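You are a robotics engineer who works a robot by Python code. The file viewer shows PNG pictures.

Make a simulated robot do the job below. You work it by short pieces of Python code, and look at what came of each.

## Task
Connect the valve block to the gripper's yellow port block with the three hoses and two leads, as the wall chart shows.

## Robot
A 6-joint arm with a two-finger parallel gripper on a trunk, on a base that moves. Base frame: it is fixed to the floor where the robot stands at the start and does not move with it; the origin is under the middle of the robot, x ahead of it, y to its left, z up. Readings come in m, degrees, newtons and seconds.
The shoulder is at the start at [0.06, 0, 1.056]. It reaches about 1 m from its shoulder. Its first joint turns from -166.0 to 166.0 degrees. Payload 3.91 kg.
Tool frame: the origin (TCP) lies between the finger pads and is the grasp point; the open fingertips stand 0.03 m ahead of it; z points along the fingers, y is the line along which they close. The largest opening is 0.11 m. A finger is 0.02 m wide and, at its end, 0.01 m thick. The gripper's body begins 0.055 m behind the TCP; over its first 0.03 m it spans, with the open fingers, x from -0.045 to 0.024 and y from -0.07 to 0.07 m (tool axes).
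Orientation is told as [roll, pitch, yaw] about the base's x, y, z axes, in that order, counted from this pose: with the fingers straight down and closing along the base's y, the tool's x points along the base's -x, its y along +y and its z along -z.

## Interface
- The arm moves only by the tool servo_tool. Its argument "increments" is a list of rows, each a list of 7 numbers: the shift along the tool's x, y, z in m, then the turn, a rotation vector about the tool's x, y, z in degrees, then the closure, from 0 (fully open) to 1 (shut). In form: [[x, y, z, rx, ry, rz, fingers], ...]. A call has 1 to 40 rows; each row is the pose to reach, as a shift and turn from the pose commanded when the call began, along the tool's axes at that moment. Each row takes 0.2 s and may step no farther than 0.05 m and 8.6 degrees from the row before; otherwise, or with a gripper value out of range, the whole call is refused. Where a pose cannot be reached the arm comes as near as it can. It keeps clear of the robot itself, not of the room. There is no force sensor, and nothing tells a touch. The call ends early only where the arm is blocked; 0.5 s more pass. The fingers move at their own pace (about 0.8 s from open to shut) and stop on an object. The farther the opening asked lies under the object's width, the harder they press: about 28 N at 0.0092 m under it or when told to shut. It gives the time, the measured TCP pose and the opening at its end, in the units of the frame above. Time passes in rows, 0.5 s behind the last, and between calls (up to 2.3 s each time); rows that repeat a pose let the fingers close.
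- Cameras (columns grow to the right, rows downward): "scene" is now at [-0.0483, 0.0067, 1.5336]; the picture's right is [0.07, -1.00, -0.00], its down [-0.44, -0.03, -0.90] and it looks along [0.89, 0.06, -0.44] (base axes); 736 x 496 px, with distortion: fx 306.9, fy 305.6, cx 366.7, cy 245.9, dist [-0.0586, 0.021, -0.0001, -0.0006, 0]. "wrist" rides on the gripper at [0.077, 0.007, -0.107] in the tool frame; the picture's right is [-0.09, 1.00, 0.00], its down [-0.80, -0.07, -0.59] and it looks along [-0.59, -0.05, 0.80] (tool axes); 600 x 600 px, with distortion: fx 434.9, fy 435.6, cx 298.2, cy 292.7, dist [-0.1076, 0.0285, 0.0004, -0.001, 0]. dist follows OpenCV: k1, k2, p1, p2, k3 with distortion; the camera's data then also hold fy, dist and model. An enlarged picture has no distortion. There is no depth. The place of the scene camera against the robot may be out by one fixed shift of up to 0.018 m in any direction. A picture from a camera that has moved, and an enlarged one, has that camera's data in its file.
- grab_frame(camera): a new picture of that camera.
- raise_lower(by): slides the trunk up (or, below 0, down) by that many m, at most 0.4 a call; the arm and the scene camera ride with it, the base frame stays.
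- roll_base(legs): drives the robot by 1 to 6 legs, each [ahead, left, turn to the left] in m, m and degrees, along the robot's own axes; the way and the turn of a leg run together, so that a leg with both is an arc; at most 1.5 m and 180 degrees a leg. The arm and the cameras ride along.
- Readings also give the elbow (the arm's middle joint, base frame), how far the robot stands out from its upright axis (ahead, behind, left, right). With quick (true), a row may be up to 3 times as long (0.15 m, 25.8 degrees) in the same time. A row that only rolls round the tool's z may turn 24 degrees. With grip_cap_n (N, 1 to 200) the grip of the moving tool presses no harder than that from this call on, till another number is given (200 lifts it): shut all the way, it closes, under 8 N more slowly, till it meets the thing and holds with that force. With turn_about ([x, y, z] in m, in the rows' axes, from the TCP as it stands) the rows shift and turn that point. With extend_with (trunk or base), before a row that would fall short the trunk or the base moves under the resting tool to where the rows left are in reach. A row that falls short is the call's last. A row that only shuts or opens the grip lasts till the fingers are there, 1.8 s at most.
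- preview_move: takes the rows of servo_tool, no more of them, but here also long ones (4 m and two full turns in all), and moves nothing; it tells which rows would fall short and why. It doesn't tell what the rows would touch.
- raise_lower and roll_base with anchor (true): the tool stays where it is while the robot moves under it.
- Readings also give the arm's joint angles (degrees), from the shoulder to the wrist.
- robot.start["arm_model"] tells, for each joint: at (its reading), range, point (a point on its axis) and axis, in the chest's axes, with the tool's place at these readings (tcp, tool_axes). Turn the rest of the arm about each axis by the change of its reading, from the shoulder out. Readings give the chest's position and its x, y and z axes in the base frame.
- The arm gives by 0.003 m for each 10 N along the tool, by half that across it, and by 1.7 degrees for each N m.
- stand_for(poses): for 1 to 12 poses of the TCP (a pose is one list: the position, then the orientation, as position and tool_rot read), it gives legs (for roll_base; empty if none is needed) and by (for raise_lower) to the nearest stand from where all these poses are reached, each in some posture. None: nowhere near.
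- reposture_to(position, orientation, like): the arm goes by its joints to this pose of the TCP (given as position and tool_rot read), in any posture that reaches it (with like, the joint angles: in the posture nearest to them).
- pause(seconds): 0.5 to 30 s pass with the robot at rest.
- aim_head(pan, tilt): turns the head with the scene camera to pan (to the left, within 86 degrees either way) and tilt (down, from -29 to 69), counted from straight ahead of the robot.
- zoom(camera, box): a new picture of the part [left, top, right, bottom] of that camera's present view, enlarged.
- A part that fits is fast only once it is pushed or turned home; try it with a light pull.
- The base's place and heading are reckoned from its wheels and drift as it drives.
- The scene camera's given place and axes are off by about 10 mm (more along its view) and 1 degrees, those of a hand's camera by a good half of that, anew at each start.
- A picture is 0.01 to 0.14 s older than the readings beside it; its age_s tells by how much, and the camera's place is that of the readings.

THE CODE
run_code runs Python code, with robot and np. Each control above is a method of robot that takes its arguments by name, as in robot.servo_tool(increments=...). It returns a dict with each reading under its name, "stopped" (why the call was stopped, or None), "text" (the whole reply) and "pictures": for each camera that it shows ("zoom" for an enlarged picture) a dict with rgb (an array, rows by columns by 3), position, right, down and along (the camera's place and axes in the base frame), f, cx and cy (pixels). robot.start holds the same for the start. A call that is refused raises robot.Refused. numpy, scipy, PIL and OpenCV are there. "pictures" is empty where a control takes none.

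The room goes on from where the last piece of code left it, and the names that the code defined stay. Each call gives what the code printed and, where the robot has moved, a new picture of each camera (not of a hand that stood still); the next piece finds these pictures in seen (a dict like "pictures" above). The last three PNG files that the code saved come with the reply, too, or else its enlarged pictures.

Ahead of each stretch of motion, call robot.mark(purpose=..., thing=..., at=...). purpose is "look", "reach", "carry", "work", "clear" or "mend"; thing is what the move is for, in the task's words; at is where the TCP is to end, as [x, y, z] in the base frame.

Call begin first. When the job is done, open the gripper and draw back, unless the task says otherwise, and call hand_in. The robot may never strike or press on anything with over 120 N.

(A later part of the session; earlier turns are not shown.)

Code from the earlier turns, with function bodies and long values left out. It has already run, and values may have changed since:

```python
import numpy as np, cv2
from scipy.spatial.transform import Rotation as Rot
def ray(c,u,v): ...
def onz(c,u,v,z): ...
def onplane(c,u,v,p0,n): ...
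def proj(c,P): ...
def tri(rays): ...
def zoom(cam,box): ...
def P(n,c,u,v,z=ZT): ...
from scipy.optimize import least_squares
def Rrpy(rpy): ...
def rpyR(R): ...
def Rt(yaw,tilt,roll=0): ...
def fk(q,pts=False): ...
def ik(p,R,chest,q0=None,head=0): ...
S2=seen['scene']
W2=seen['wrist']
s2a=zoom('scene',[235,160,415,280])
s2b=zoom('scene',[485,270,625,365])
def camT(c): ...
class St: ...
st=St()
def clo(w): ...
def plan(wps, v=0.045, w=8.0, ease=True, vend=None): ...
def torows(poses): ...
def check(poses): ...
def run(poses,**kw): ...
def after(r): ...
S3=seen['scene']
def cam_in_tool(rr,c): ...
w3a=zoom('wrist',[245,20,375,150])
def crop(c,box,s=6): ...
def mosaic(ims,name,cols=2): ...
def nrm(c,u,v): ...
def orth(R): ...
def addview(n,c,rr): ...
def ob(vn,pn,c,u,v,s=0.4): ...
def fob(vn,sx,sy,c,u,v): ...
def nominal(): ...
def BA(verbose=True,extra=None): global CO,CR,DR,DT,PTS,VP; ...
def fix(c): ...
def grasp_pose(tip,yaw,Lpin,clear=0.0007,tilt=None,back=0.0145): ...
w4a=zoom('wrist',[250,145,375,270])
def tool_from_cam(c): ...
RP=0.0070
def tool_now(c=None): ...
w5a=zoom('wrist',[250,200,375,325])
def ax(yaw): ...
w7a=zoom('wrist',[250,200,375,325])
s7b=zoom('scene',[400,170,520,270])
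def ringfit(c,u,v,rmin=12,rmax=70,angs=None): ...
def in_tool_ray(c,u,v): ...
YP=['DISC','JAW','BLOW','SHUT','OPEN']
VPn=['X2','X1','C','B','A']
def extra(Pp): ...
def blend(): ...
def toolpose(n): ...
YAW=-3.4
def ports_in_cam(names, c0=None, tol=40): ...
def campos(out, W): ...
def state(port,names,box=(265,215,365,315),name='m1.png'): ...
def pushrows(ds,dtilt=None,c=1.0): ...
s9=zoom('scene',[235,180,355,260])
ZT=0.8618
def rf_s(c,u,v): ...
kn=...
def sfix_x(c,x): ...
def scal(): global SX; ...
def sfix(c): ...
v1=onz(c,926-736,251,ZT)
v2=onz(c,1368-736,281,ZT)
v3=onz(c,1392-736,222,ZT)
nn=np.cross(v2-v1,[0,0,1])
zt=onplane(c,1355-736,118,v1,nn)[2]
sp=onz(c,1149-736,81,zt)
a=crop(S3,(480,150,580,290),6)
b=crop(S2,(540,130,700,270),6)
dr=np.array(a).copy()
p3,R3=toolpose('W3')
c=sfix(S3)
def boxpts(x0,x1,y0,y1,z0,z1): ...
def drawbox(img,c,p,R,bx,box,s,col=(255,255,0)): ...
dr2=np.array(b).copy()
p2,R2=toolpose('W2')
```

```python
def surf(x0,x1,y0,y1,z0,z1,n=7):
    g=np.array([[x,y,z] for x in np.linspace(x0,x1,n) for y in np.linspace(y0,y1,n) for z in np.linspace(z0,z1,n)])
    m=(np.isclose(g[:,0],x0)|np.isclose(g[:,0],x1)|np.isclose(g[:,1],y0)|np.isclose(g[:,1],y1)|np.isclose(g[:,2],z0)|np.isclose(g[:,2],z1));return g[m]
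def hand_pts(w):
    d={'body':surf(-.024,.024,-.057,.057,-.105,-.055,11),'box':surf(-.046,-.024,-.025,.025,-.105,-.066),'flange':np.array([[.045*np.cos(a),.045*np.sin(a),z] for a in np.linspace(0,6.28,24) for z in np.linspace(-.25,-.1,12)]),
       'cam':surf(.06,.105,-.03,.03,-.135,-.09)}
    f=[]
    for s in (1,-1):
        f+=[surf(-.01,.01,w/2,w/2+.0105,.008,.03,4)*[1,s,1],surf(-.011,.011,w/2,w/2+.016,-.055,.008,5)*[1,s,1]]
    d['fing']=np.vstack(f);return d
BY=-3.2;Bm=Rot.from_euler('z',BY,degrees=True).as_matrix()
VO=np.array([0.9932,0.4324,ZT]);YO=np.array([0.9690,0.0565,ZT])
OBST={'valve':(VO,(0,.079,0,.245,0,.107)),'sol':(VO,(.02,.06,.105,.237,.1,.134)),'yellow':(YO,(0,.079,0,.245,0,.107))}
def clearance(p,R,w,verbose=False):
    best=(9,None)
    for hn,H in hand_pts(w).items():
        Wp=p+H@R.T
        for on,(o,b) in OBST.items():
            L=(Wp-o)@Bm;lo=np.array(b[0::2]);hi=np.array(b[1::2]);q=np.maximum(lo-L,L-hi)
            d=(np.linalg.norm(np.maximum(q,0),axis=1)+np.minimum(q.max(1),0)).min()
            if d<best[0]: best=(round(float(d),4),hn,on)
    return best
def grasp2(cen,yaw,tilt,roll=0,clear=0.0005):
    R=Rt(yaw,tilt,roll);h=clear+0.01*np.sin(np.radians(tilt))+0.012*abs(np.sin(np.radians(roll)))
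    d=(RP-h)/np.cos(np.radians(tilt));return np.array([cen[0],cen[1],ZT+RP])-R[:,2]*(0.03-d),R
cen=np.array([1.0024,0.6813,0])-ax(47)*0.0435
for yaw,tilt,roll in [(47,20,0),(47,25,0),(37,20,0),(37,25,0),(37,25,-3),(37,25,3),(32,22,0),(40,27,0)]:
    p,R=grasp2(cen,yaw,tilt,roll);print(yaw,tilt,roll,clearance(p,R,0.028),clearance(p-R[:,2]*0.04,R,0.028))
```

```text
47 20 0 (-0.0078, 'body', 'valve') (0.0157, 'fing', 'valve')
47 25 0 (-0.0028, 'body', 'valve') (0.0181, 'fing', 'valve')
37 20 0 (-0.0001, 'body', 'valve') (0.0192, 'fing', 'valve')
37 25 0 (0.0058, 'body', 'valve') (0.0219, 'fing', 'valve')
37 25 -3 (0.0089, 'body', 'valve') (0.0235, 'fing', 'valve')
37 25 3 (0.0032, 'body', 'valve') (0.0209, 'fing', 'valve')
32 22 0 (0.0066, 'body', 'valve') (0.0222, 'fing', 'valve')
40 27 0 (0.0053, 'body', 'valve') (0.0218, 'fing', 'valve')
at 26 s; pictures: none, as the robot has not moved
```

```python
def release_rows(w=0.026):
    # unload, open, then the path goes on
    p=st.p+ax(YAW)*0.002
    return [(p,st.R,clo(w)),(p,st.R,clo(w))]
def plan_from(pose,wps,**kw):
    sv=(st.p,st.R,st.c);st.p,st.R,st.c=pose
    try: return plan(wps,**kw)
    finally: st.p,st.R,st.c=sv
def minclear(pl):
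    c=[clearance(p,R,max(0.0125,0.11*(1-k))) for p,R,k in pl];i=int(np.argmin([a[0] for a in c]));print('min clearance',c[i],'row',i,'of',len(pl))
pg,Rg=grasp2(cen,36,25,-1);pre=pg-Rg[:,2]*0.045
rel=release_rows()
up=rel[-1][0]-st.R[:,2]*0.045+[-0.004,0,0.0]
robot.mark(purpose='clear',thing='red hose in SHUT',at=up.tolist())
r=run(rel+plan_from(rel[-1],[(up,st.R,clo(0.026))],ease=False,v=0.025))
W10=robot.grab_frame(camera='wrist')['pictures']['wrist'];r10=r
w10=zoom('wrist',[230,130,390,290])
pl=plan([((up+pre)/2+[-0.025,0,0.025],Rt(15,22),clo(0.03)),(pre,Rg,clo(0.03))]);minclear(pl);check(pl)
robot.mark(purpose='reach',thing='red hose, left plug',at=pg.tolist())
r=run(pl)
mosaic([W10,w10],'m1.png')
```

```text
t 27.1 pos [0.9357, 0.2266, 0.9707] rot [0.2, -19.9, -3.6] w 0.0266 q [-1.3, 39.7, 0.0, 87.2, -2.8, 33.3, 7.2] chest [0.3086, 0.2818, 1.055]
  meas-cmd mm [-2.1  0.3 -2.1] deg [ 0.18 -0.11 -0.03] stopped: None
min clearance (0.0239, 'fing', 'valve') row 10 of 11
q min [-36.8  37.5  70.7  -5.3  30.5   2.6   0. ] max [-3.5 52.4 90.5 -2.4 33.1 11.4  0. ]
every row is in reach
t 30.2 pos [0.9454, 0.6352, 0.9347] rot [-1.1, -24.8, 36.4] w 0.0296 q [-37.1, 52.3, 0.0, 70.9, -2.8, 31.9, 3.3] chest [0.3094, 0.2826, 1.0551]
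  meas-cmd mm [-1.8  2.8  0. ] deg [-0.11  0.16 -0.06] stopped: None
at 30 s; pictures: scene, wrist, m1.png
```

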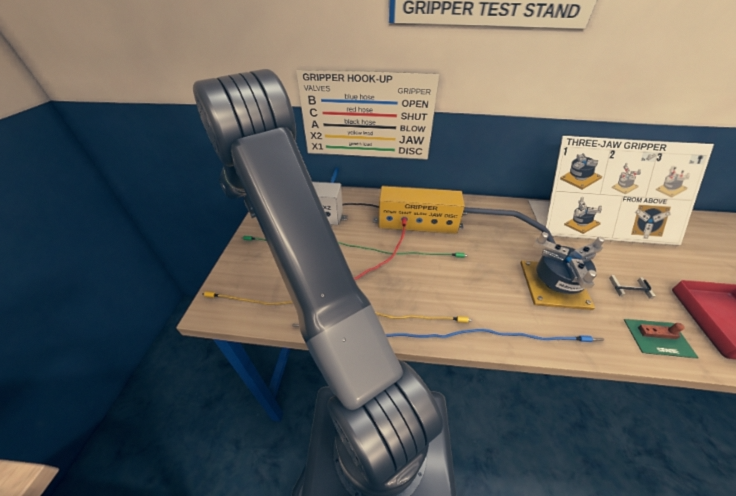

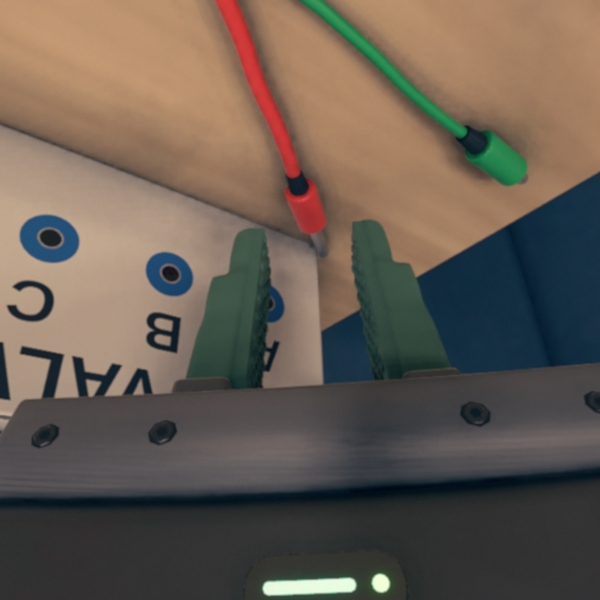

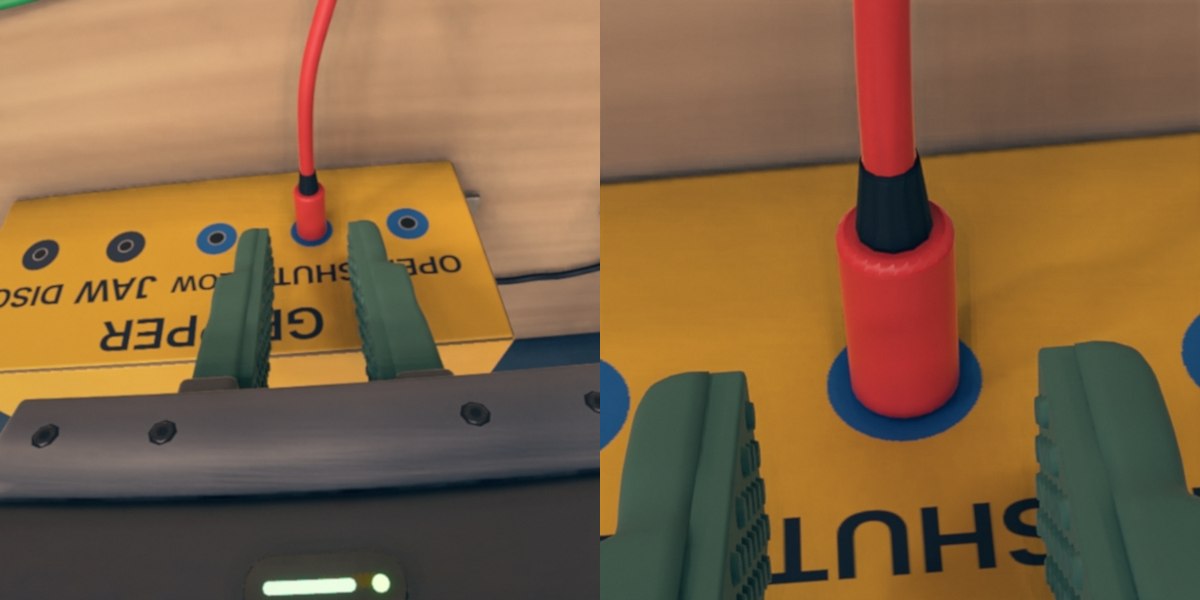

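```python
W11=seen['wrist'];r11=r
w11a=zoom('wrist',[255,165,355,265]);w11b=zoom('wrist',[0,190,100,290]);w11c=zoom('wrist',[120,222,220,322]);w11g=zoom('wrist',[445,105,545,205])
def cmask(c,col):
    im=cv2.GaussianBlur(c['rgb'],(0,0),1.0);h=cv2.cvtColor(im,cv2.COLOR_RGB2HSV).astype(int);H,S,V=h[...,0],h[...,1],h[...,2]
    f=im.astype(float)+1;R_,G_,B_=f[...,0],f[...,1],f[...,2]
    m={'red':(R_/G_>1.95)&(R_>50)&(G_/B_<1.9),'green':(G_/R_>1.3)&(G_/B_>1.2)&(S>140),'blue':(B_/R_>1.3)&(B_>75),'yellow':(S>185)&(H>15)&(H<32),'black':(V<70)}[col]
    return cv2.morphologyEx(m.astype(np.uint8),cv2.MORPH_OPEN,np.ones((3,3),np.uint8))
def body_model(r=0.007,L=0.027,e=0.0012):
    pts=[]
    for t in np.linspace(0,np.pi/2,4):
        for x in (L/2-e+e*np.sin(t),-(L/2-e+e*np.sin(t))):
            a=np.linspace(0,2*np.pi,48,endpoint=False);rr=r-e+e*np.cos(t);pts.append(np.c_[np.full(48,x),rr*np.cos(a),rr*np.sin(a)])
    return np.vstack(pts)
def hull_pts(c,col,uv):
    m=cmask(c,col);n,lab,stt,ce=cv2.connectedComponentsWithStats(m)
    ys,xs=np.nonzero(lab);k=np.argmin((xs-uv[0])**2+(ys-uv[1])**2);m=(lab==lab[ys[k],xs[k]]).astype(np.uint8)
    ct=max(cv2.findContours(m,cv2.RETR_EXTERNAL,cv2.CHAIN_APPROX_NONE)[0],key=len)[:,0].astype(np.float32);hl=cv2.convexHull(ct)
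    d=np.array([cv2.pointPolygonTest(hl,(float(a),float(b)),True) for a,b in ct]);return ct[d<1.5][::3]
def sdist(c,Pw,pts):
    uv=proj(c,Pw);hl=uv[cv2.convexHull(uv.astype(np.float32),returnPoints=False)[:,0]]
    e=np.roll(hl,-1,0)-hl;n=np.c_[e[:,1],-e[:,0]];n/=np.linalg.norm(n,axis=1)[:,None]+1e-12
    if ((hl.mean(0)-hl[0])@n[0])>0: n=-n
    return ((pts[:,None,:]-hl[None])*n[None]).sum(2).max(1)+0.5,hl
PL=dict(r=0.007,L=0.027)
def fit_lying(c,col,cen,yaw,free=(),draw=None,pts=None):
    cen=np.array([cen[0],cen[1],ZT+RP])
    if pts is None: pts=hull_pts(c,col,proj(c,cen)[0])
    g=onz(c,*pts.mean(0),ZT+RP)
    def model(x):
        k=dict(PL);z=ZT+RP
        for i,n in enumerate(free):
            if n=='z': z+=x[3+i]/1000
            else: k[n]+=x[3+i]/1000
        return np.array([g[0]+x[0]/1000,g[1]+x[1]/1000,z]),yaw+x[2],k
    def f(x):
        p,y,k=model(x);return sdist(c,p+body_model(**k)@Rot.from_euler('z',y,degrees=True).as_matrix().T,pts)[0]
    s=least_squares(f,np.zeros(3+len(free)),loss='soft_l1',diff_step=None,x_scale=1.0);p,y,k=model(s.x)
    print(col,'centre',p,'yaw',round(y,2),k if free else '','rms',round(float(np.sqrt(np.mean(s.fun**2))),2),len(pts))
    im=c['rgb'].copy();hl=sdist(c,p+body_model(**k)@Rot.from_euler('z',y,degrees=True).as_matrix().T,pts)[1]
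    cv2.polylines(im,[np.round(hl).astype(np.int32)],True,(255,255,255),1)
    for a,b in pts: cv2.circle(im,(int(a),int(b)),1,(0,255,255),-1)
    st.im=im;return p,y
def asview(c,n):
    d=dict(c);d['position']=VP[n][0];d['right'],d['down'],d['along']=VP[n][1].T;return d
ims=[]
for c,n in [(w3a,'W3'),(w4a,'W4'),(w5a,'W5')]:
    p,y=fit_lying(asview(c,n),'red',[0.718,-0.022],-110,free=('r','L'));ims.append(st.im)
    print((p-PTS['rt'])@ax(y))
p,y=fit_lying(fix(w11a),'red',cen,47,free=('r','L'));ims.append(st.im)
mosaic(ims,'m1.png')
```

```text
red centre [ 0.7179 -0.022   0.8688] yaw -110.58 {'r': np.float64(0.006813806346849941), 'L': np.float64(0.02576476441302752)} rms 0.48 195
-0.042451998691721365
red centre [ 0.718  -0.0218  0.8688] yaw -110.58 {'r': np.float64(0.00677517366017851), 'L': np.float64(0.025896587956542004)} rms 0.62 222
-0.04262323629716111
red centre [ 0.7183 -0.0215  0.8688] yaw -110.69 {'r': np.float64(0.006714901549852422), 'L': np.float64(0.025974068246110874)} rms 0.77 186
-0.043013332898205664
red centre [0.9755 0.6562 0.8688] yaw 46.73 {'r': np.float64(0.006802971392490786), 'L': np.float64(0.025427735557750897)} rms 0.78 215
at 30 s; pictures: m1.png
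```

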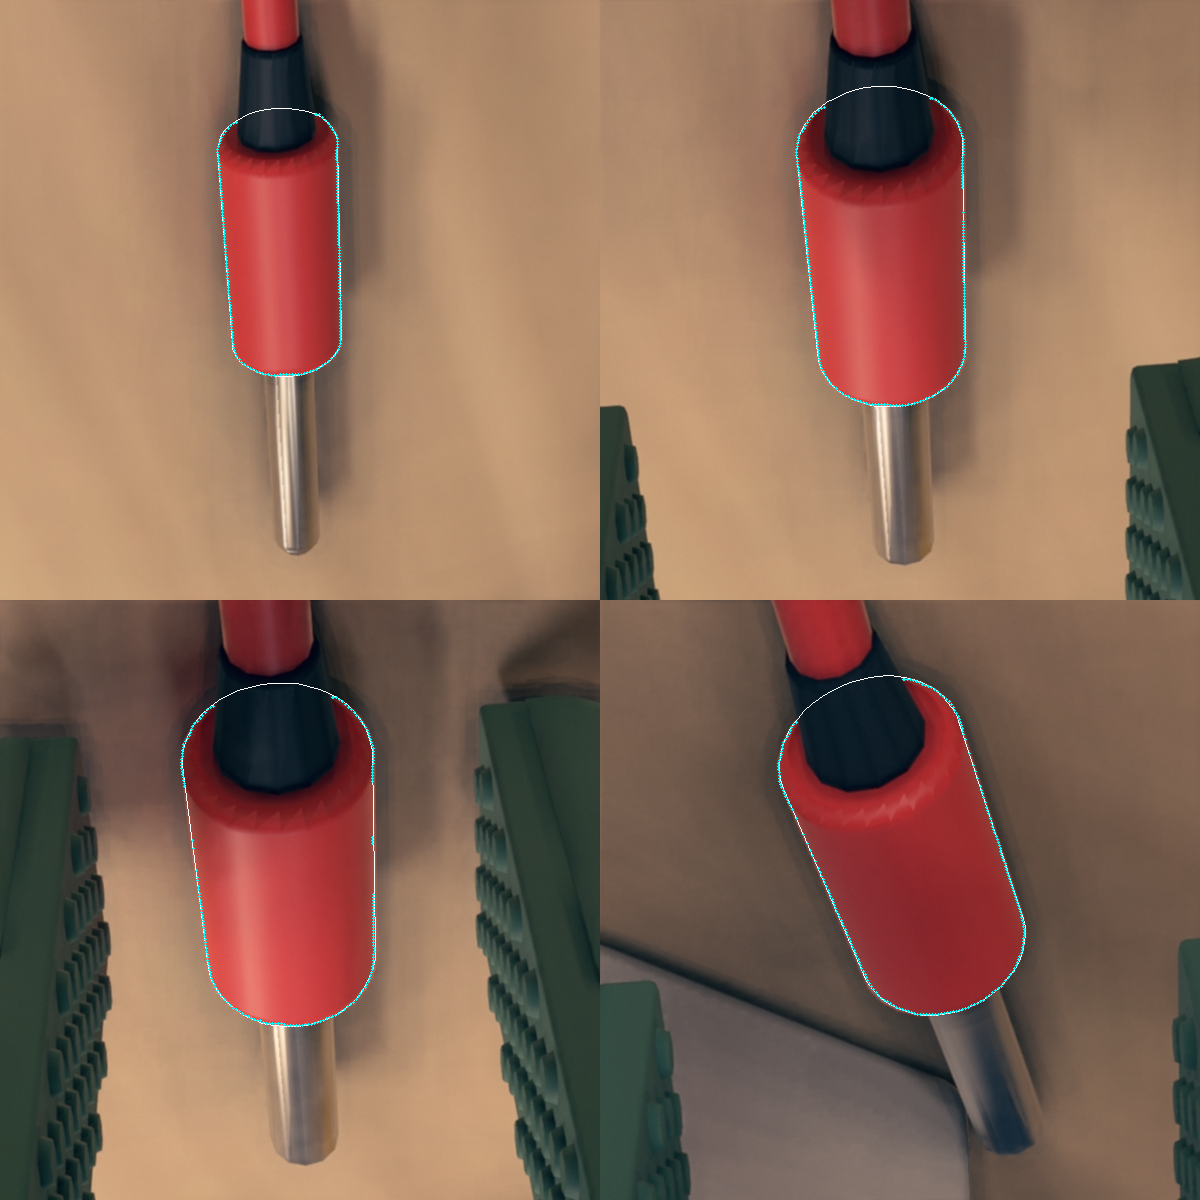

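```python
PL=dict(r=0.0068,L=0.026);RP=0.0068;ZT=0.8617
cR,yR=fit_lying(fix(w11a),'red',cen,47)
fit_lying(fix(w11a),'red',cen,47,free=('z',))
cG,yG=fit_lying(fix(w11g),'green',[0.908,0.70],88,free=('z',))
cG,yG=fit_lying(fix(w11g),'green',[0.908,0.70],88)
a=onz(fix(w11a),355,478,ZT);b=onz(fix(W11),2,125,ZT);print(a,b,np.degrees(np.arctan2(-(a-b)[0],(a-b)[1])))
addview('W11',W11,r11)
for n,c,uv in [('C',w11b,(300,285)),('B',w11c,(300,305))]:
    m,e=ringfit(c,*uv,rmax=90);print(n,m,e,onplane(fix(c),*m,a,np.cross(a-b,[0,0,1])));ob('W11',n,c,*m,.2)
pm,Rm=tool_now(W11);print('cam',pm,'read',st.mp,'cmd',st.p)
pg,Rg=grasp2(cR-ax(yR)*0.002,36,25,-1);print(pg,clearance(pg,Rg,0.028))
```

```text
red centre [0.9757 0.6563 0.8685] yaw 46.66  rms 1.29 215
red centre [0.9764 0.6568 0.8679] yaw 46.69 {'r': 0.0068, 'L': 0.026} rms 1.07 215
green centre [0.9107 0.7088 0.8672] yaw 86.53 {'r': 0.0068, 'L': 0.026} rms 1.71 144
green centre [0.9101 0.7073 0.8685] yaw 86.25  rms 2.39 144
[1.0068 0.682  0.8617] [0.9988 0.5316 0.8617] -3.035681222630518
C (309.5483093261719, 293.5860290527344) (104.9, 145.7, 72) [1.0003 0.5603 0.9046]
B (306.1937255859375, 310.9472961425781) (96.2, 120.8, 72) [1.0028 0.6062 0.9049]
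cam [0.9459 0.6366 0.9351] read [0.9454 0.6352 0.9347] cmd [0.9472 0.6324 0.9347]
[0.9645 0.6483 0.8938] (0.0065, 'body', 'valve')
at 30 s; pictures: none, as the robot has not moved
```

```python
def offs(W=None):
    pm,Rm=tool_now(W);return (pm+st.mp)/2-st.p
off=offs(W11);print(off)
lat=np.array([-np.sin(np.radians(41)),np.cos(np.radians(41)),0])
p1=pg+lat*0.003-off+[0,0,0.0006];p2=p1+lat*0.005-ax(36)*0.001
pl=plan([(p1,Rg,clo(0.031))],v=0.025)
r=run(pl+[(p1,Rg,clo(0.031))])
W12=robot.grab_frame(camera='wrist')['pictures']['wrist'];w12=zoom('wrist',[250,200,375,325])
pm,Rm=tool_now(W12);print('cam',pm,'want',pg+lat*0.003)
c12,y12=fit_lying(fix(w12),'red',cR,47,free=('z',));print('plug in tool',Rm.T@(c12-pm))
mosaic([st.im],'m1.png')
```

```text
[-0.0016  0.0035  0.0002]
t 31.4 pos [0.9634, 0.6493, 0.8944] rot [-1.4, -24.9, 36.6] w 0.0306 q [-37.3, 58.1, 0.0, 66.8, -3.7, 30.2, 4.2] chest [0.3095, 0.2827, 1.0551]
  meas-cmd mm [-0.7  2.3  0.2] deg [-0.27 -0.08  0.01] stopped: None
cam [0.9646 0.6514 0.8952] want [0.9625 0.6505 0.8938]
red centre [0.9776 0.6573 0.8673] yaw 46.56 {'r': 0.0068, 'L': 0.026} rms 1.32 185
plug in tool [-0.0009 -0.0023  0.0312]
at 31 s; pictures: scene, wrist, m1.png
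```

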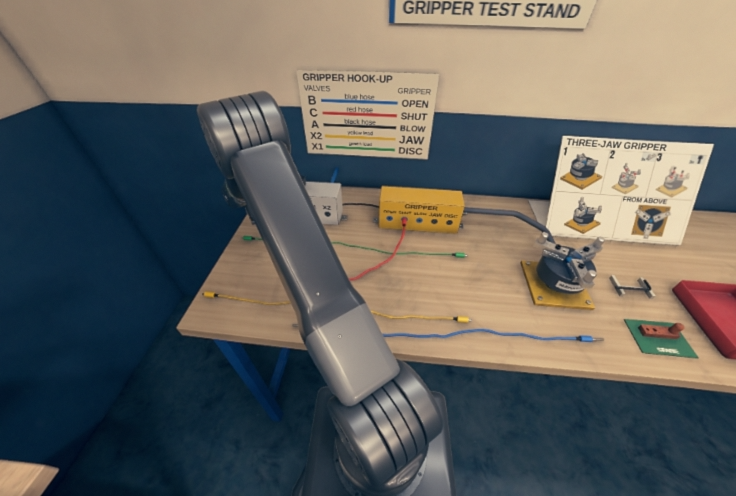

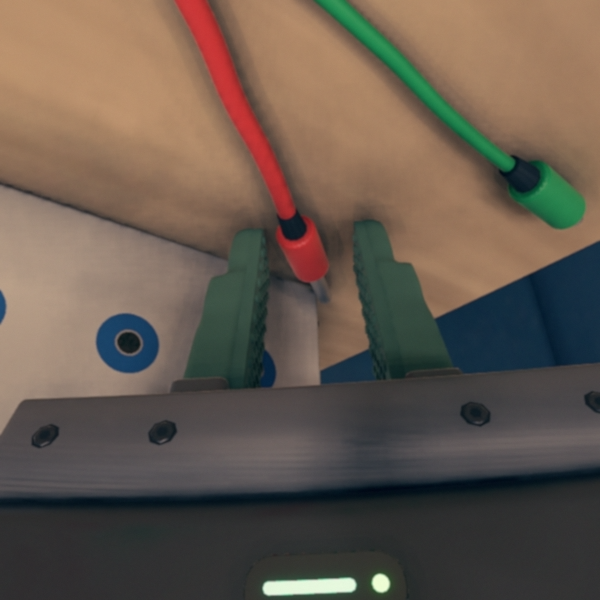

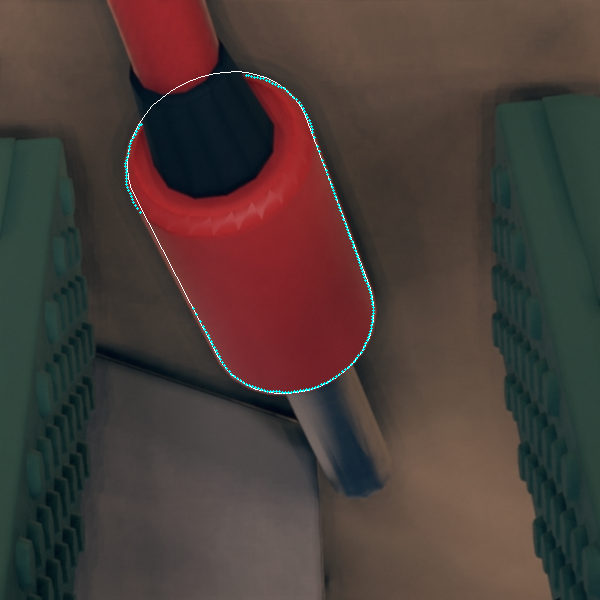

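```python
p1=st.p.copy();dn=np.array([0,0,-0.0016])
r=run([(p1+dn+lat*0.002,Rg,clo(0.022)),(p1+dn+lat*0.004-ax(36)*0.0005,Rg,1.0),(p1+dn+lat*0.0055-ax(36)*0.001,Rg,1.0),(p1+dn+lat*0.0055-ax(36)*0.001,Rg,1.0)])
w13=zoom('wrist',[250,200,375,325])
```

```text
t 32.4 pos [0.9586, 0.651, 0.8928] rot [-1.2, -25.0, 36.4] w 0.0129 q [-37.7, 57.9, 0.0, 67.5, -3.7, 29.6, 4.6] chest [0.3095, 0.2826, 1.0551]
  meas-cmd mm [-1.1  0.4  0.2] deg [-0.07 -0.06 -0.11] stopped: None
at 32 s; pictures: scene, wrist, 141_zoom.png
```

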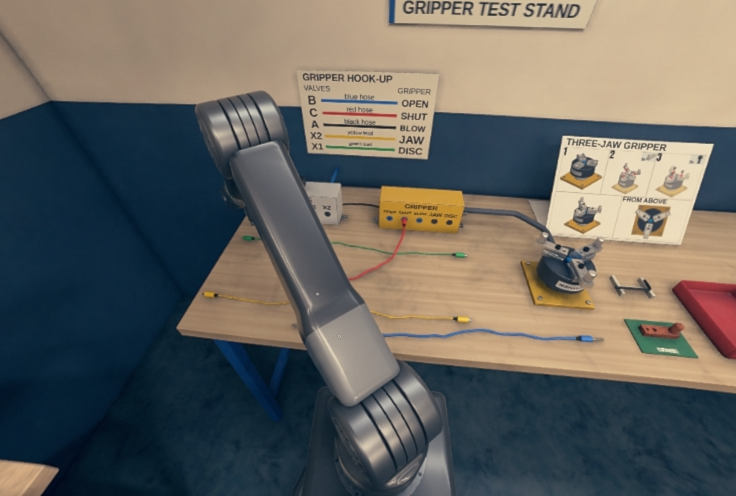

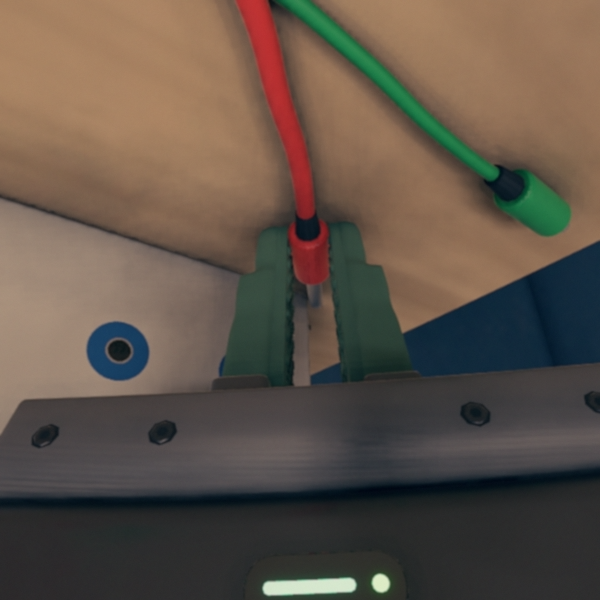

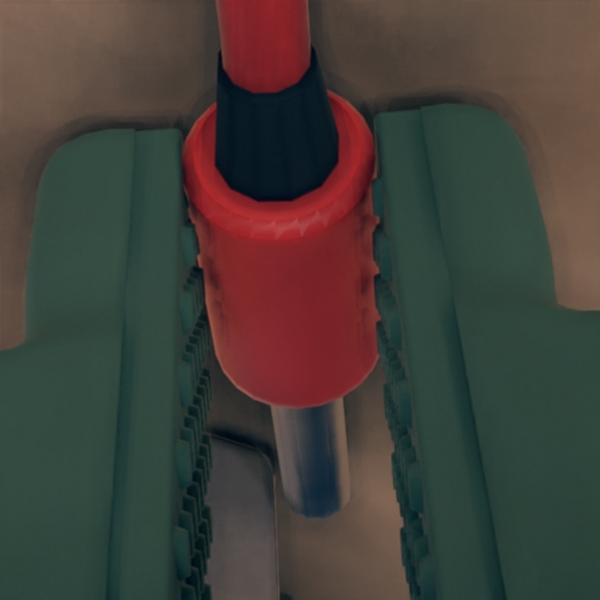

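```python
fits=[]
for c,n,vb in [(w3a,'W3',555.5),(w4a,'W4',563.5),(w5a,'W5',565)]:
    cc=asview(c,n);p,y=fit_lying(cc,'red',[0.718,-0.022],-110);fits.append((cc,p,y,vb))
for rp in (0.001,0.002,0.003):
    s=least_squares(lambda x:[proj(cc,p+ax(y)*x[0]+[0,0,rp])[0,1]-vb for cc,p,y,vb in fits],[0.04]);print(rp,s.x,s.fun)
def toolcam(c):
    d=dict(c);d['position']=CO;d['right'],d['down'],d['along']=CR.T;return d
def plugR(pitch,yaw=0):
    # plug axes in the tool frame: x along the pin, z 'up'
    t=np.radians(pitch);a=np.array([-np.cos(t),0,np.sin(t)]);u=np.array([-np.sin(t),0,-np.cos(t)]);M=np.c_[a,np.cross(u,a),u]
    return M@Rot.from_euler('z',yaw,degrees=True).as_matrix()
def fit_held(c,col,pitch,h0,tip=None,Lp=0.0405,sp=1.0,sh=0.6):
    # h0: the plug axis' distance under the TCP, along the plug's 'up'
    tc=toolcam(c);pts=hull_pts(c,col,proj(tc,np.array([0,0,0.027]))[0])
    def model(x):
        M=plugR(pitch+x[3],x[4]);M0=plugR(pitch);return M0@np.array([0.011+x[0]/1000,x[1]/1000,-h0+x[2]/1000]),M
    def f(x):
        p,M=model(x);d=sdist(tc,p+body_model(**PL)@M.T,pts)[0]
        d=np.where(d<0,d*0.35,d)
        res=list(d*0.35)+[x[3]/sp*3,x[2]/sh*3,x[1]/0.5,x[4]/2]
        if tip is not None: res+=list((proj(tc,p+M@np.array([Lp,0,0.002]))[0]-tip)*1.5)
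        return np.array(res)
    s=least_squares(f,np.zeros(5),loss='soft_l1',f_scale=2);p,M=model(s.x)
    print('held: centre',p,'pitch',round(pitch+s.x[3],2),'yaw',round(s.x[4],2),'dh',round(s.x[2],2),'tip res',s.fun[-2:].round(1))
    im=c['rgb'].copy();hl=sdist(tc,p+body_model(**PL)@M.T,pts)[1]
    cv2.polylines(im,[np.round(hl).astype(np.int32)],True,(255,255,255),1)
    for a,b in pts: cv2.circle(im,(int(a),int(b)),1,(0,255,255),-1)
    u=proj(tc,p+M@np.array([Lp,0,0.002]))[0];cv2.drawMarker(im,(int(round(u[0])),int(round(u[1]))),(255,0,255),cv2.MARKER_CROSS,10,1)
    st.im=im;return p,M
pm,Rm=tool_now();print(pm,st.mp)
```

```text
red centre [ 0.7179 -0.0221  0.8685] yaw -110.57  rms 0.56 195
red centre [ 0.7179 -0.0221  0.8685] yaw -110.58  rms 0.64 222
red centre [ 0.7182 -0.0218  0.8685] yaw -110.65  rms 1.04 186
0.001 [0.0431] [ 2.1212  1.0695 -3.5314]
0.002 [0.0419] [-0.7885  1.5818 -0.8139]
0.003 [0.0407] [-3.7353  2.1007  1.9479]
[0.9588 0.6523 0.8929] [0.9586 0.651  0.8928]
at 32 s; pictures: none, as the robot has not moved
```

```python
LPH=0.0419
def hose_tip(c): pass
pc7,M7=fit_held(w7a,'red',20,0.8943-0.8685,tip=(308,567),Lp=LPH);im7=st.im
print('first plug tip',pc7+M7[:,0]*0.0425)
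pc,M=fit_held(w13,'red',25,0.8928-0.8685,tip=(319,518),Lp=LPH);im13=st.im
tipT=pc+M[:,0]*0.0425;print(tipT)
YAW=-3.1;Ri=Rt(YAW,25);portC=np.array([1.0002,0.5595,0.9045])
tgt=portC-ax(YAW)*0.010-Ri@tipT;off=np.array([-0.0012,0.002,0])
pl=plan([(st.p-ax(36)*0.018+[0,0,0.012],Rt(34,25),1.0),(tgt-off+[-0.018,0.035,0.006],Rt(8,25),1.0),(tgt-off,Ri,1.0)],v=0.03);minclear(pl)
print('tip gap',[round(float(((VO-(p+off+R@tipT))@Bm)[0])*1000) for p,R,c in pl])
robot.mark(purpose='carry',thing='red hose to valve port C',at=(tgt+ax(YAW)*0.038).tolist())
r=run(pl)
W14=robot.grab_frame(camera='wrist')['pictures']['wrist'];r14=r
w14=zoom('wrist',[250,200,375,325])
mosaic([im7,im13,w14],'m1.png')
```

```text
held: centre [-0.0019 -0.0001  0.0283] pitch 20.02 yaw -0.37 dh -0.09 tip res [ 0.3 -0.2]
first plug tip [-0.0418 -0.0004  0.0428]
held: centre [0.0003 0.0002 0.027 ] pitch 25.56 yaw 1.08 dh -0.32 tip res [0.1 0. ]
[-0.038   0.001   0.0454]
min clearance (0.0222, 'body', 'valve') row 0 of 7
tip gap [15, 24, 29, 32, 30, 16, 10]
t 34.3 pos [0.9377, 0.5607, 0.9291] rot [0.0, -25.1, -3.2] w 0.0 q [-35.9, 50.2, 0.0, 81.7, -30.7, 31.7, 63.3] chest [0.3094, 0.2825, 1.0551]
  meas-cmd mm [-0.1  0.7 -0.4] deg [-0.01 -0.1  -0.1 ] stopped: None
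at 34 s; pictures: scene, wrist, m1.png
```

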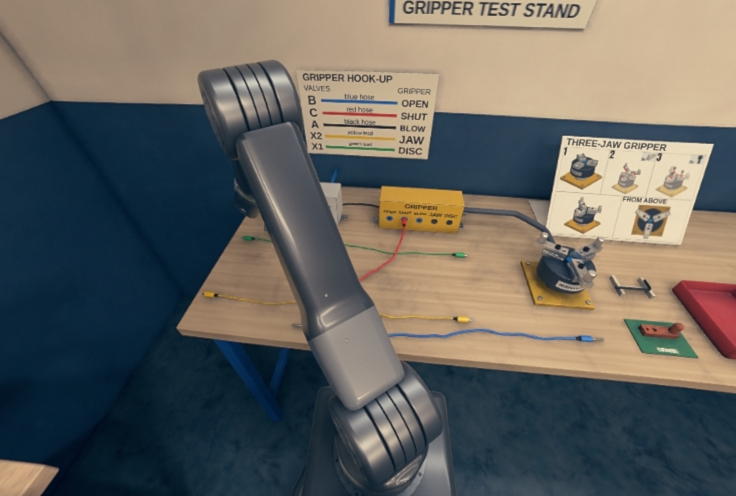

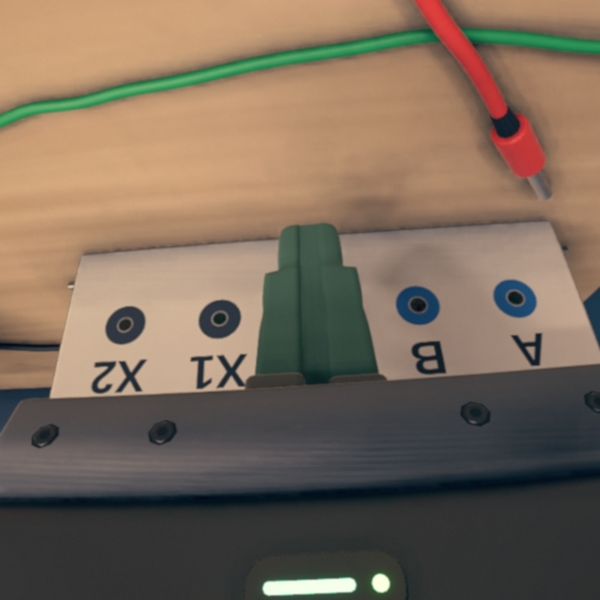

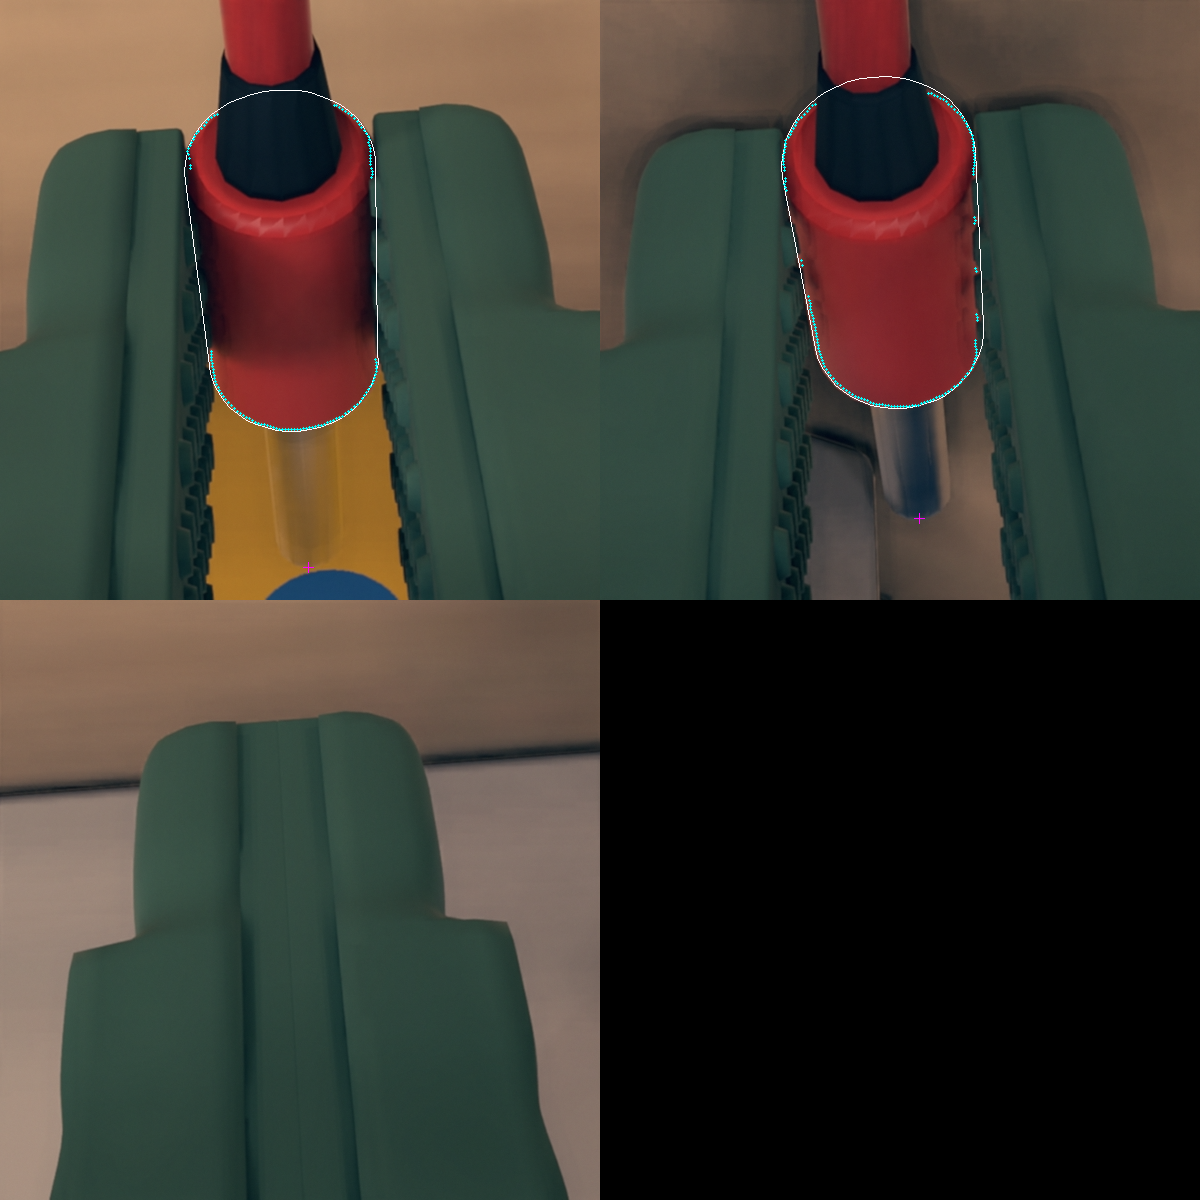

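```python
addview('W14',W14,r14)
for n,uv in dict(X2=(125,324),X1=(220,318),B=(418,304),A=(515,298)).items():
    z=zoom('wrist',[uv[0]-50,uv[1]-50,uv[0]+50,uv[1]+50]);m,e=ringfit(z,300,300,rmax=90);print(n,m,e);ob('W14',n,z,*m,.2)
addview('W10',W10,r10)
for n,uv in dict(DISC=(41,254),JAW=(125,246),BLOW=(217,238),OPEN=(408,223)).items():
    big=dict(W10);big['rgb']=np.array(crop(W10,(uv[0]-40,uv[1]-40,uv[0]+40,uv[1]+40),6))
    m,e=ringfit(big,243,243,rmax=80);m2=(uv[0]-40+(m[0]+.5)/6-.5,uv[1]-40+(m[1]+.5)/6-.5);print(n,m2,e);ob('W10',n,W10,*m2,.4)
_extra=extra
def extra(Pp):
    res=_extra(Pp)
    if 'X2' in Pp:
        a=(Pp['A']-Pp['X2'])/4;b=(Pp['OPEN']-Pp['DISC'])/4
        res+=[(np.linalg.norm(a)-np.linalg.norm(b))/0.00005,(Pp['A'][2]-Pp['OPEN'][2])/0.0007]
    return res
blend();s=BA(True,extra);o0,Rc0=nominal()
if 'X1' in PTS:
    for L in (YP,VPn):
        d=PTS[L[-1]]-PTS[L[0]];print('pitch',np.linalg.norm(d)/4,'yaw',np.degrees(np.arctan2(-d[0],d[1])))
w14r=zoom('wrist',[470,95,580,205])
cR,yR=fit_lying(asview(w14r,'W14'),'red',[0.955,0.635],20,free=('z',))
cR,yR=fit_lying(asview(w14r,'W14'),'red',[0.955,0.635],20)
mosaic([st.im],'m1.png')
for t in (8,10,12,15):
    p,R=grasp2(cR-ax(yR)*0.001,yR,t,0,0);q=PTS['C']-ax(YAW)*0.014-Rt(YAW,t)[:,2]*0.025;print(t,clearance(p,R,0.028),clearance(q,Rt(YAW,t),0.026))
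```

```text
X2 (305.2021179199219, 301.50299072265625) (72.2, 92.5, 72)
X1 (300.2763366699219, 301.69976806640625) (79.8, 93.4, 72)
B (295.7809753417969, 304.5436706542969) (89.9, 107.5, 72)
A (295.9532470703125, 299.0569763183594) (82.3, 108.1, 72)
DISC (39.74188995361328, 253.75684356689453) (56.0, 88.9, 69)
JAW (125.16623942057291, 245.63391876220703) (61.3, 89.4, 72)
BLOW (216.25042215983072, 237.61182403564453) (72.9, 101.4, 72)
OPEN (407.4425786336263, 222.57431284586588) (74.3, 103.5, 71)
dt mm [-7.05 -3.13 -1.48] +- [0.33 0.47 0.65] dr [ 0.06  0.62 -0.04] +- [0.12 0.12 0.07] finger [-0.38  0.91 -0.13] chi2 41.2 99
CO [ 0.081   0.0012 -0.1069]
  A [1.0046 0.6506 0.9049] [1.4 0.7 1. ]
  B [1.0019 0.6048 0.9049] [1.4 0.5 1. ]
  BLOW [0.9766 0.1785 0.9047] [1.4 0.5 1.1]
  C [0.9991 0.5589 0.9049] [1.4 0.4 1. ]
  DISC [0.9712 0.0869 0.9047] [1.4 1.2 1.1]
  JAW [0.9739 0.1327 0.9047] [1.4 0.8 1.1]
  OPEN [0.9821 0.2702 0.9047] [1.4 0.4 1.1]
  SHUT [0.9794 0.2244 0.9047] [1.4 0.3 1.1]
  X1 [0.9964 0.5131 0.9049] [1.4 0.6 1. ]
  X2 [0.9937 0.4673 0.9049] [1.5 0.9 1. ]
  b1 [ 0.7188 -0.115   0.8763] [0.4 0.7 0.9]
  b2 [ 0.8408 -0.1221  0.8763] [0.6 0.9 0.9]
  bb [ 0.6119 -0.1647  0.8677] [0.6 0.7 0.9]
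  bt [ 0.6116 -0.2307  0.8678] [0.7 0.9 0.9]
  c1b [ 0.7064 -0.1007  0.861 ] [0.5 1.  1. ]
  c1t [ 0.7062 -0.1003  0.8722] [0.4 0.8 0.9]
  c2t [ 0.8543 -0.1092  0.8719] [0.8 1.2 1.4]
  rb [ 0.726  -0.0008  0.8682] [0.3 0.5 0.8]
  rt [ 0.7033 -0.0617  0.8679] [0.4 0.6 0.8]
pitch 0.04590727423574847 yaw -3.3935526190546983
pitch 0.045909137298174786 yaw -3.41370365058676
red centre [0.9463 0.6452 0.8674] yaw 34.59 {'r': 0.0068, 'L': 0.026} rms 1.43 204
red centre [0.9451 0.6444 0.8685] yaw 34.57  rms 1.99 204
8 (0.0157, 'body', 'valve') (0.0045, 'fing', 'valve')
10 (0.018, 'body', 'valve') (0.0044, 'fing', 'valve')
12 (0.0204, 'body', 'valve') (0.0043, 'fing', 'valve')
15 (0.0239, 'body', 'valve') (0.0042, 'fing', 'valve')
at 34 s; pictures: m1.png
```

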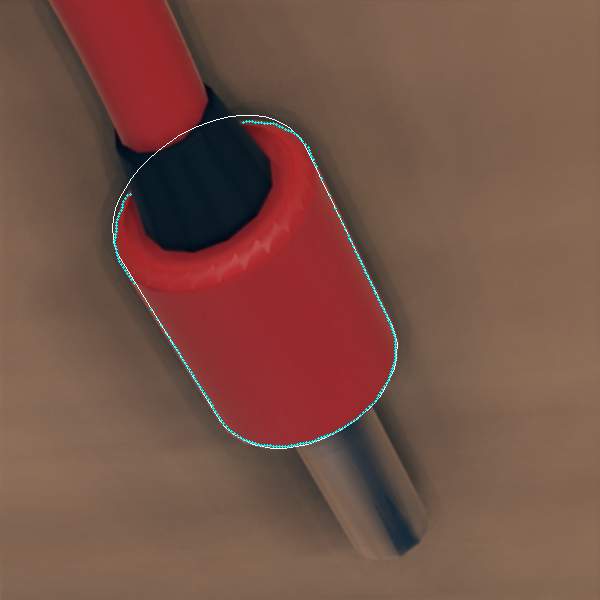

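```python
ZT=0.8612;TILT=10
cR=np.array([0.9458,0.6449,ZT+RP]);yR=34.6
pg,Rg=grasp2(cR-ax(yR)*0.001,yR,TILT,0,0.0);print(pg)
off=np.array([-0.0008,0.0015,0.0003])
pl=plan([(pg-off+[-0.003,-0.006,0.032],Rt(yR-3,TILT+1),clo(0.03)),(pg-off,Rg,clo(0.03))],v=0.035);minclear(pl)
robot.mark(purpose='mend',thing='red hose, left plug',at=pg.tolist())
r=run(pl)
def look_down(col,cen,yaw):
    W=robot.grab_frame(camera='wrist')['pictures']['wrist'];w=zoom('wrist',[250,200,375,325]);pm,Rm=tool_now(W)
    c,y=fit_lying(fix(w),col,cen,yaw,free=('z',));t=Rm.T@(c-pm);pa=(pm+st.mp)/2
    print('cam',pm,'avg',pa,'plug in tool',t,'yaw err',round(y-rpyR(Rm)[2],2),'tip corner over bench mm',round((pa[2]+min((Rm@[0.01,0,0.03])[2],(Rm@[-0.01,0,0.03])[2])-ZT)*1000,2))
    mosaic([st.im],'m1.png');return t
t=look_down('red',cR,yR)
```

```text
[0.9414 0.6419 0.8925]
min clearance (0.0164, 'body', 'valve') row 6 of 7
t 36.4 pos [0.941, 0.6418, 0.8917] rot [0.0, -10.0, 34.4] w 0.0303 q [-37.6, 60.0, 0.0, 59.5, -0.7, 50.6, 3.8] chest [0.3096, 0.2827, 1.0551]
  meas-cmd mm [-1.2  1.4 -0.5] deg [-0.   0.  -0.2] stopped: None
red centre [0.9467 0.645  0.868 ] yaw 34.2 {'r': 0.0068, 'L': 0.026} rms 1.35 232
cam [0.9417 0.6428 0.8915] avg [0.9414 0.6423 0.8916] plug in tool [-0.0012 -0.001   0.0241] yaw err -0.22 tip corner over bench mm -0.89
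at 36 s; pictures: scene, wrist, m1.png
```

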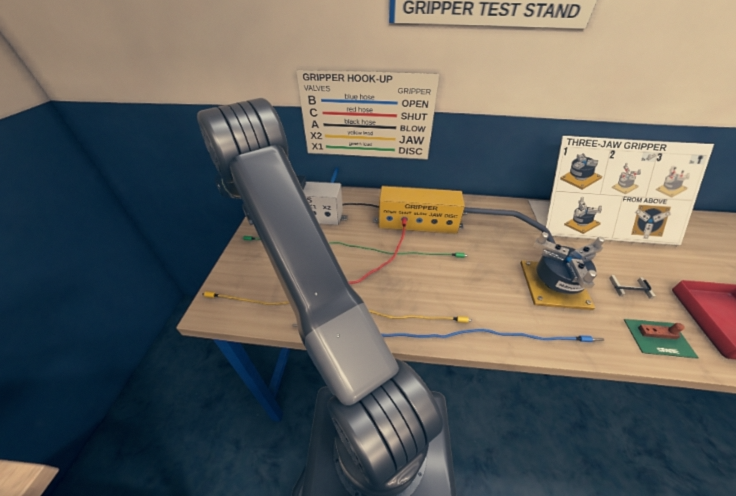

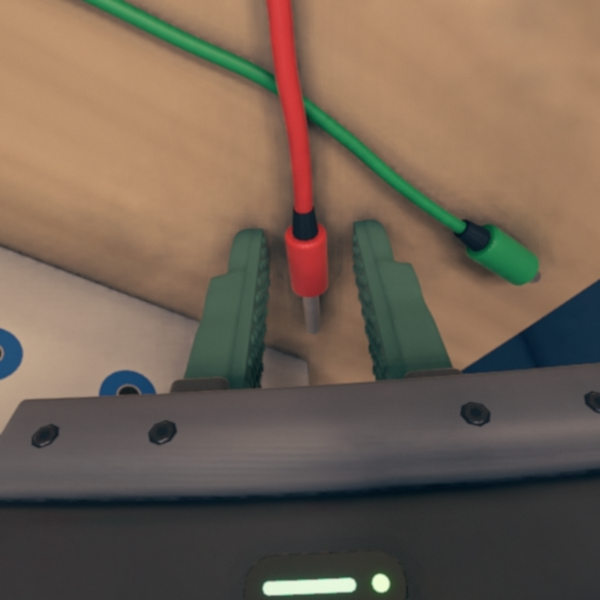

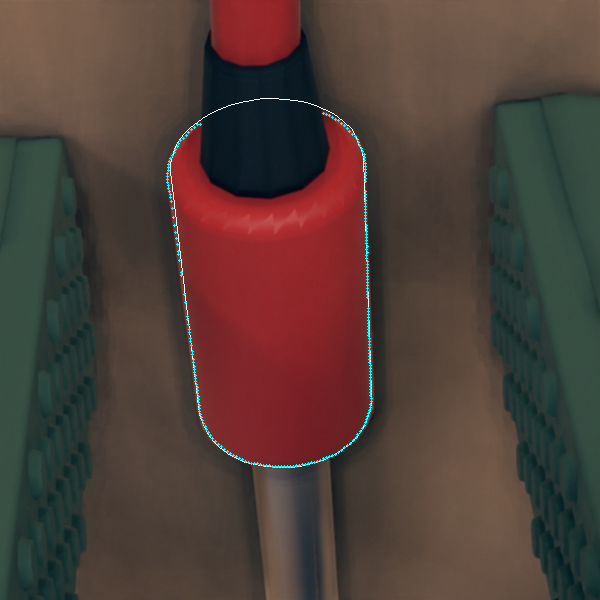

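```python
def close(shift=(0,0,0)):
    p=st.p+np.array(shift);return run([(p,st.R,1.0)]*3)
r=close(st.R@[0,-0.0007,0])
HB=[240,205,380,345]
w15=zoom('wrist',HB);mosaic([w15],'m1.png')
```

```text
t 37.4 pos [0.9418, 0.6411, 0.8914] rot [0.0, -9.9, 34.4] w 0.0126 q [-37.5, 60.0, 0.0, 59.4, -0.7, 50.8, 3.7] chest [0.3096, 0.2827, 1.0551]
  meas-cmd mm [-0.8  1.3 -0.8] deg [-0.06  0.08 -0.2 ] stopped: None
at 37 s; pictures: scene, wrist, m1.png
```

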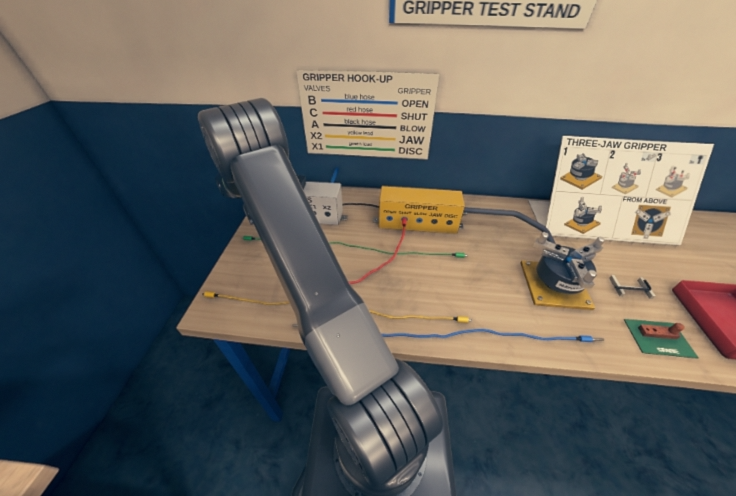

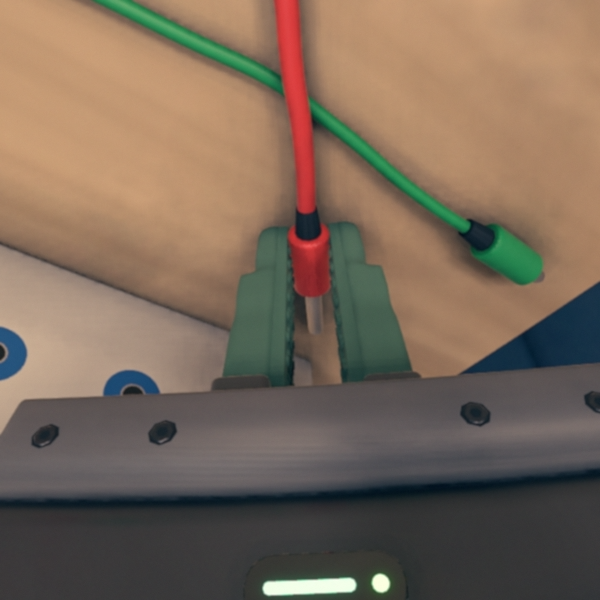

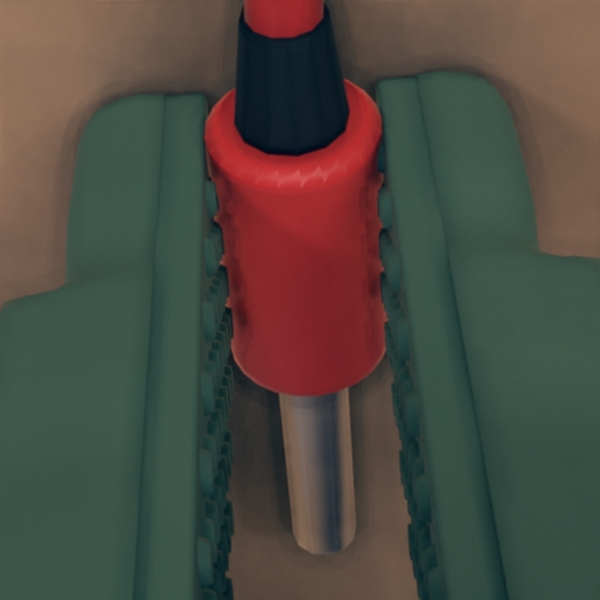

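```python
pc,M=fit_held(w15,'red',10,0.8915-0.8678,tip=(325,555),Lp=LPH,sp=2);im15=st.im
tipT=pc+M[:,0]*0.0425;print(tipT)
pitch=np.degrees(np.arcsin(M[2,0]))
YAW=-3.4;Ri=Rt(YAW,pitch)
tgt=PTS['C']-ax(YAW)*0.010-Ri@tipT;off=np.array([-0.0006,0.001,-0.0004])
pl=plan([(st.p+[-0.002,-0.006,0.028],Rt(31,10),1.0),(tgt-off+[-0.006,0.03,0.006],Rt(9,pitch),1.0),(tgt-off,Ri,1.0)],v=0.025,w=6);minclear(pl)
print('tip gap',[round(float(((VO-(p+off+R@tipT))@Bm)[0])*1000) for p,R,c in pl])
robot.mark(purpose='carry',thing='red hose to valve port C',at=(tgt+ax(YAW)*0.038).tolist())
r=run(pl)
w16=zoom('wrist',HB)
mosaic([im15,w16],'m1.png')
```

```text
held: centre [-0.0013 -0.      0.0239] pitch 11.62 yaw -0.11 dh 0.38 tip res [0.3 0.8]
[-0.0429 -0.0001  0.0325]
min clearance (0.0174, 'body', 'valve') row 0 of 9
tip gap [25, 24, 23, 22, 21, 20, 17, 13, 11]
t 40.1 pos [0.9398, 0.5623, 0.9276] rot [-0.1, -11.4, -3.3] w 0.0126 q [-33.9, 52.9, 0.0, 69.1, -9.3, 49.2, 43.1] chest [0.3095, 0.2825, 1.0551]
  meas-cmd mm [-1.4  0.8 -0.8] deg [-0.09  0.22  0.08] stopped: None
at 40 s; pictures: scene, wrist, m1.png
```

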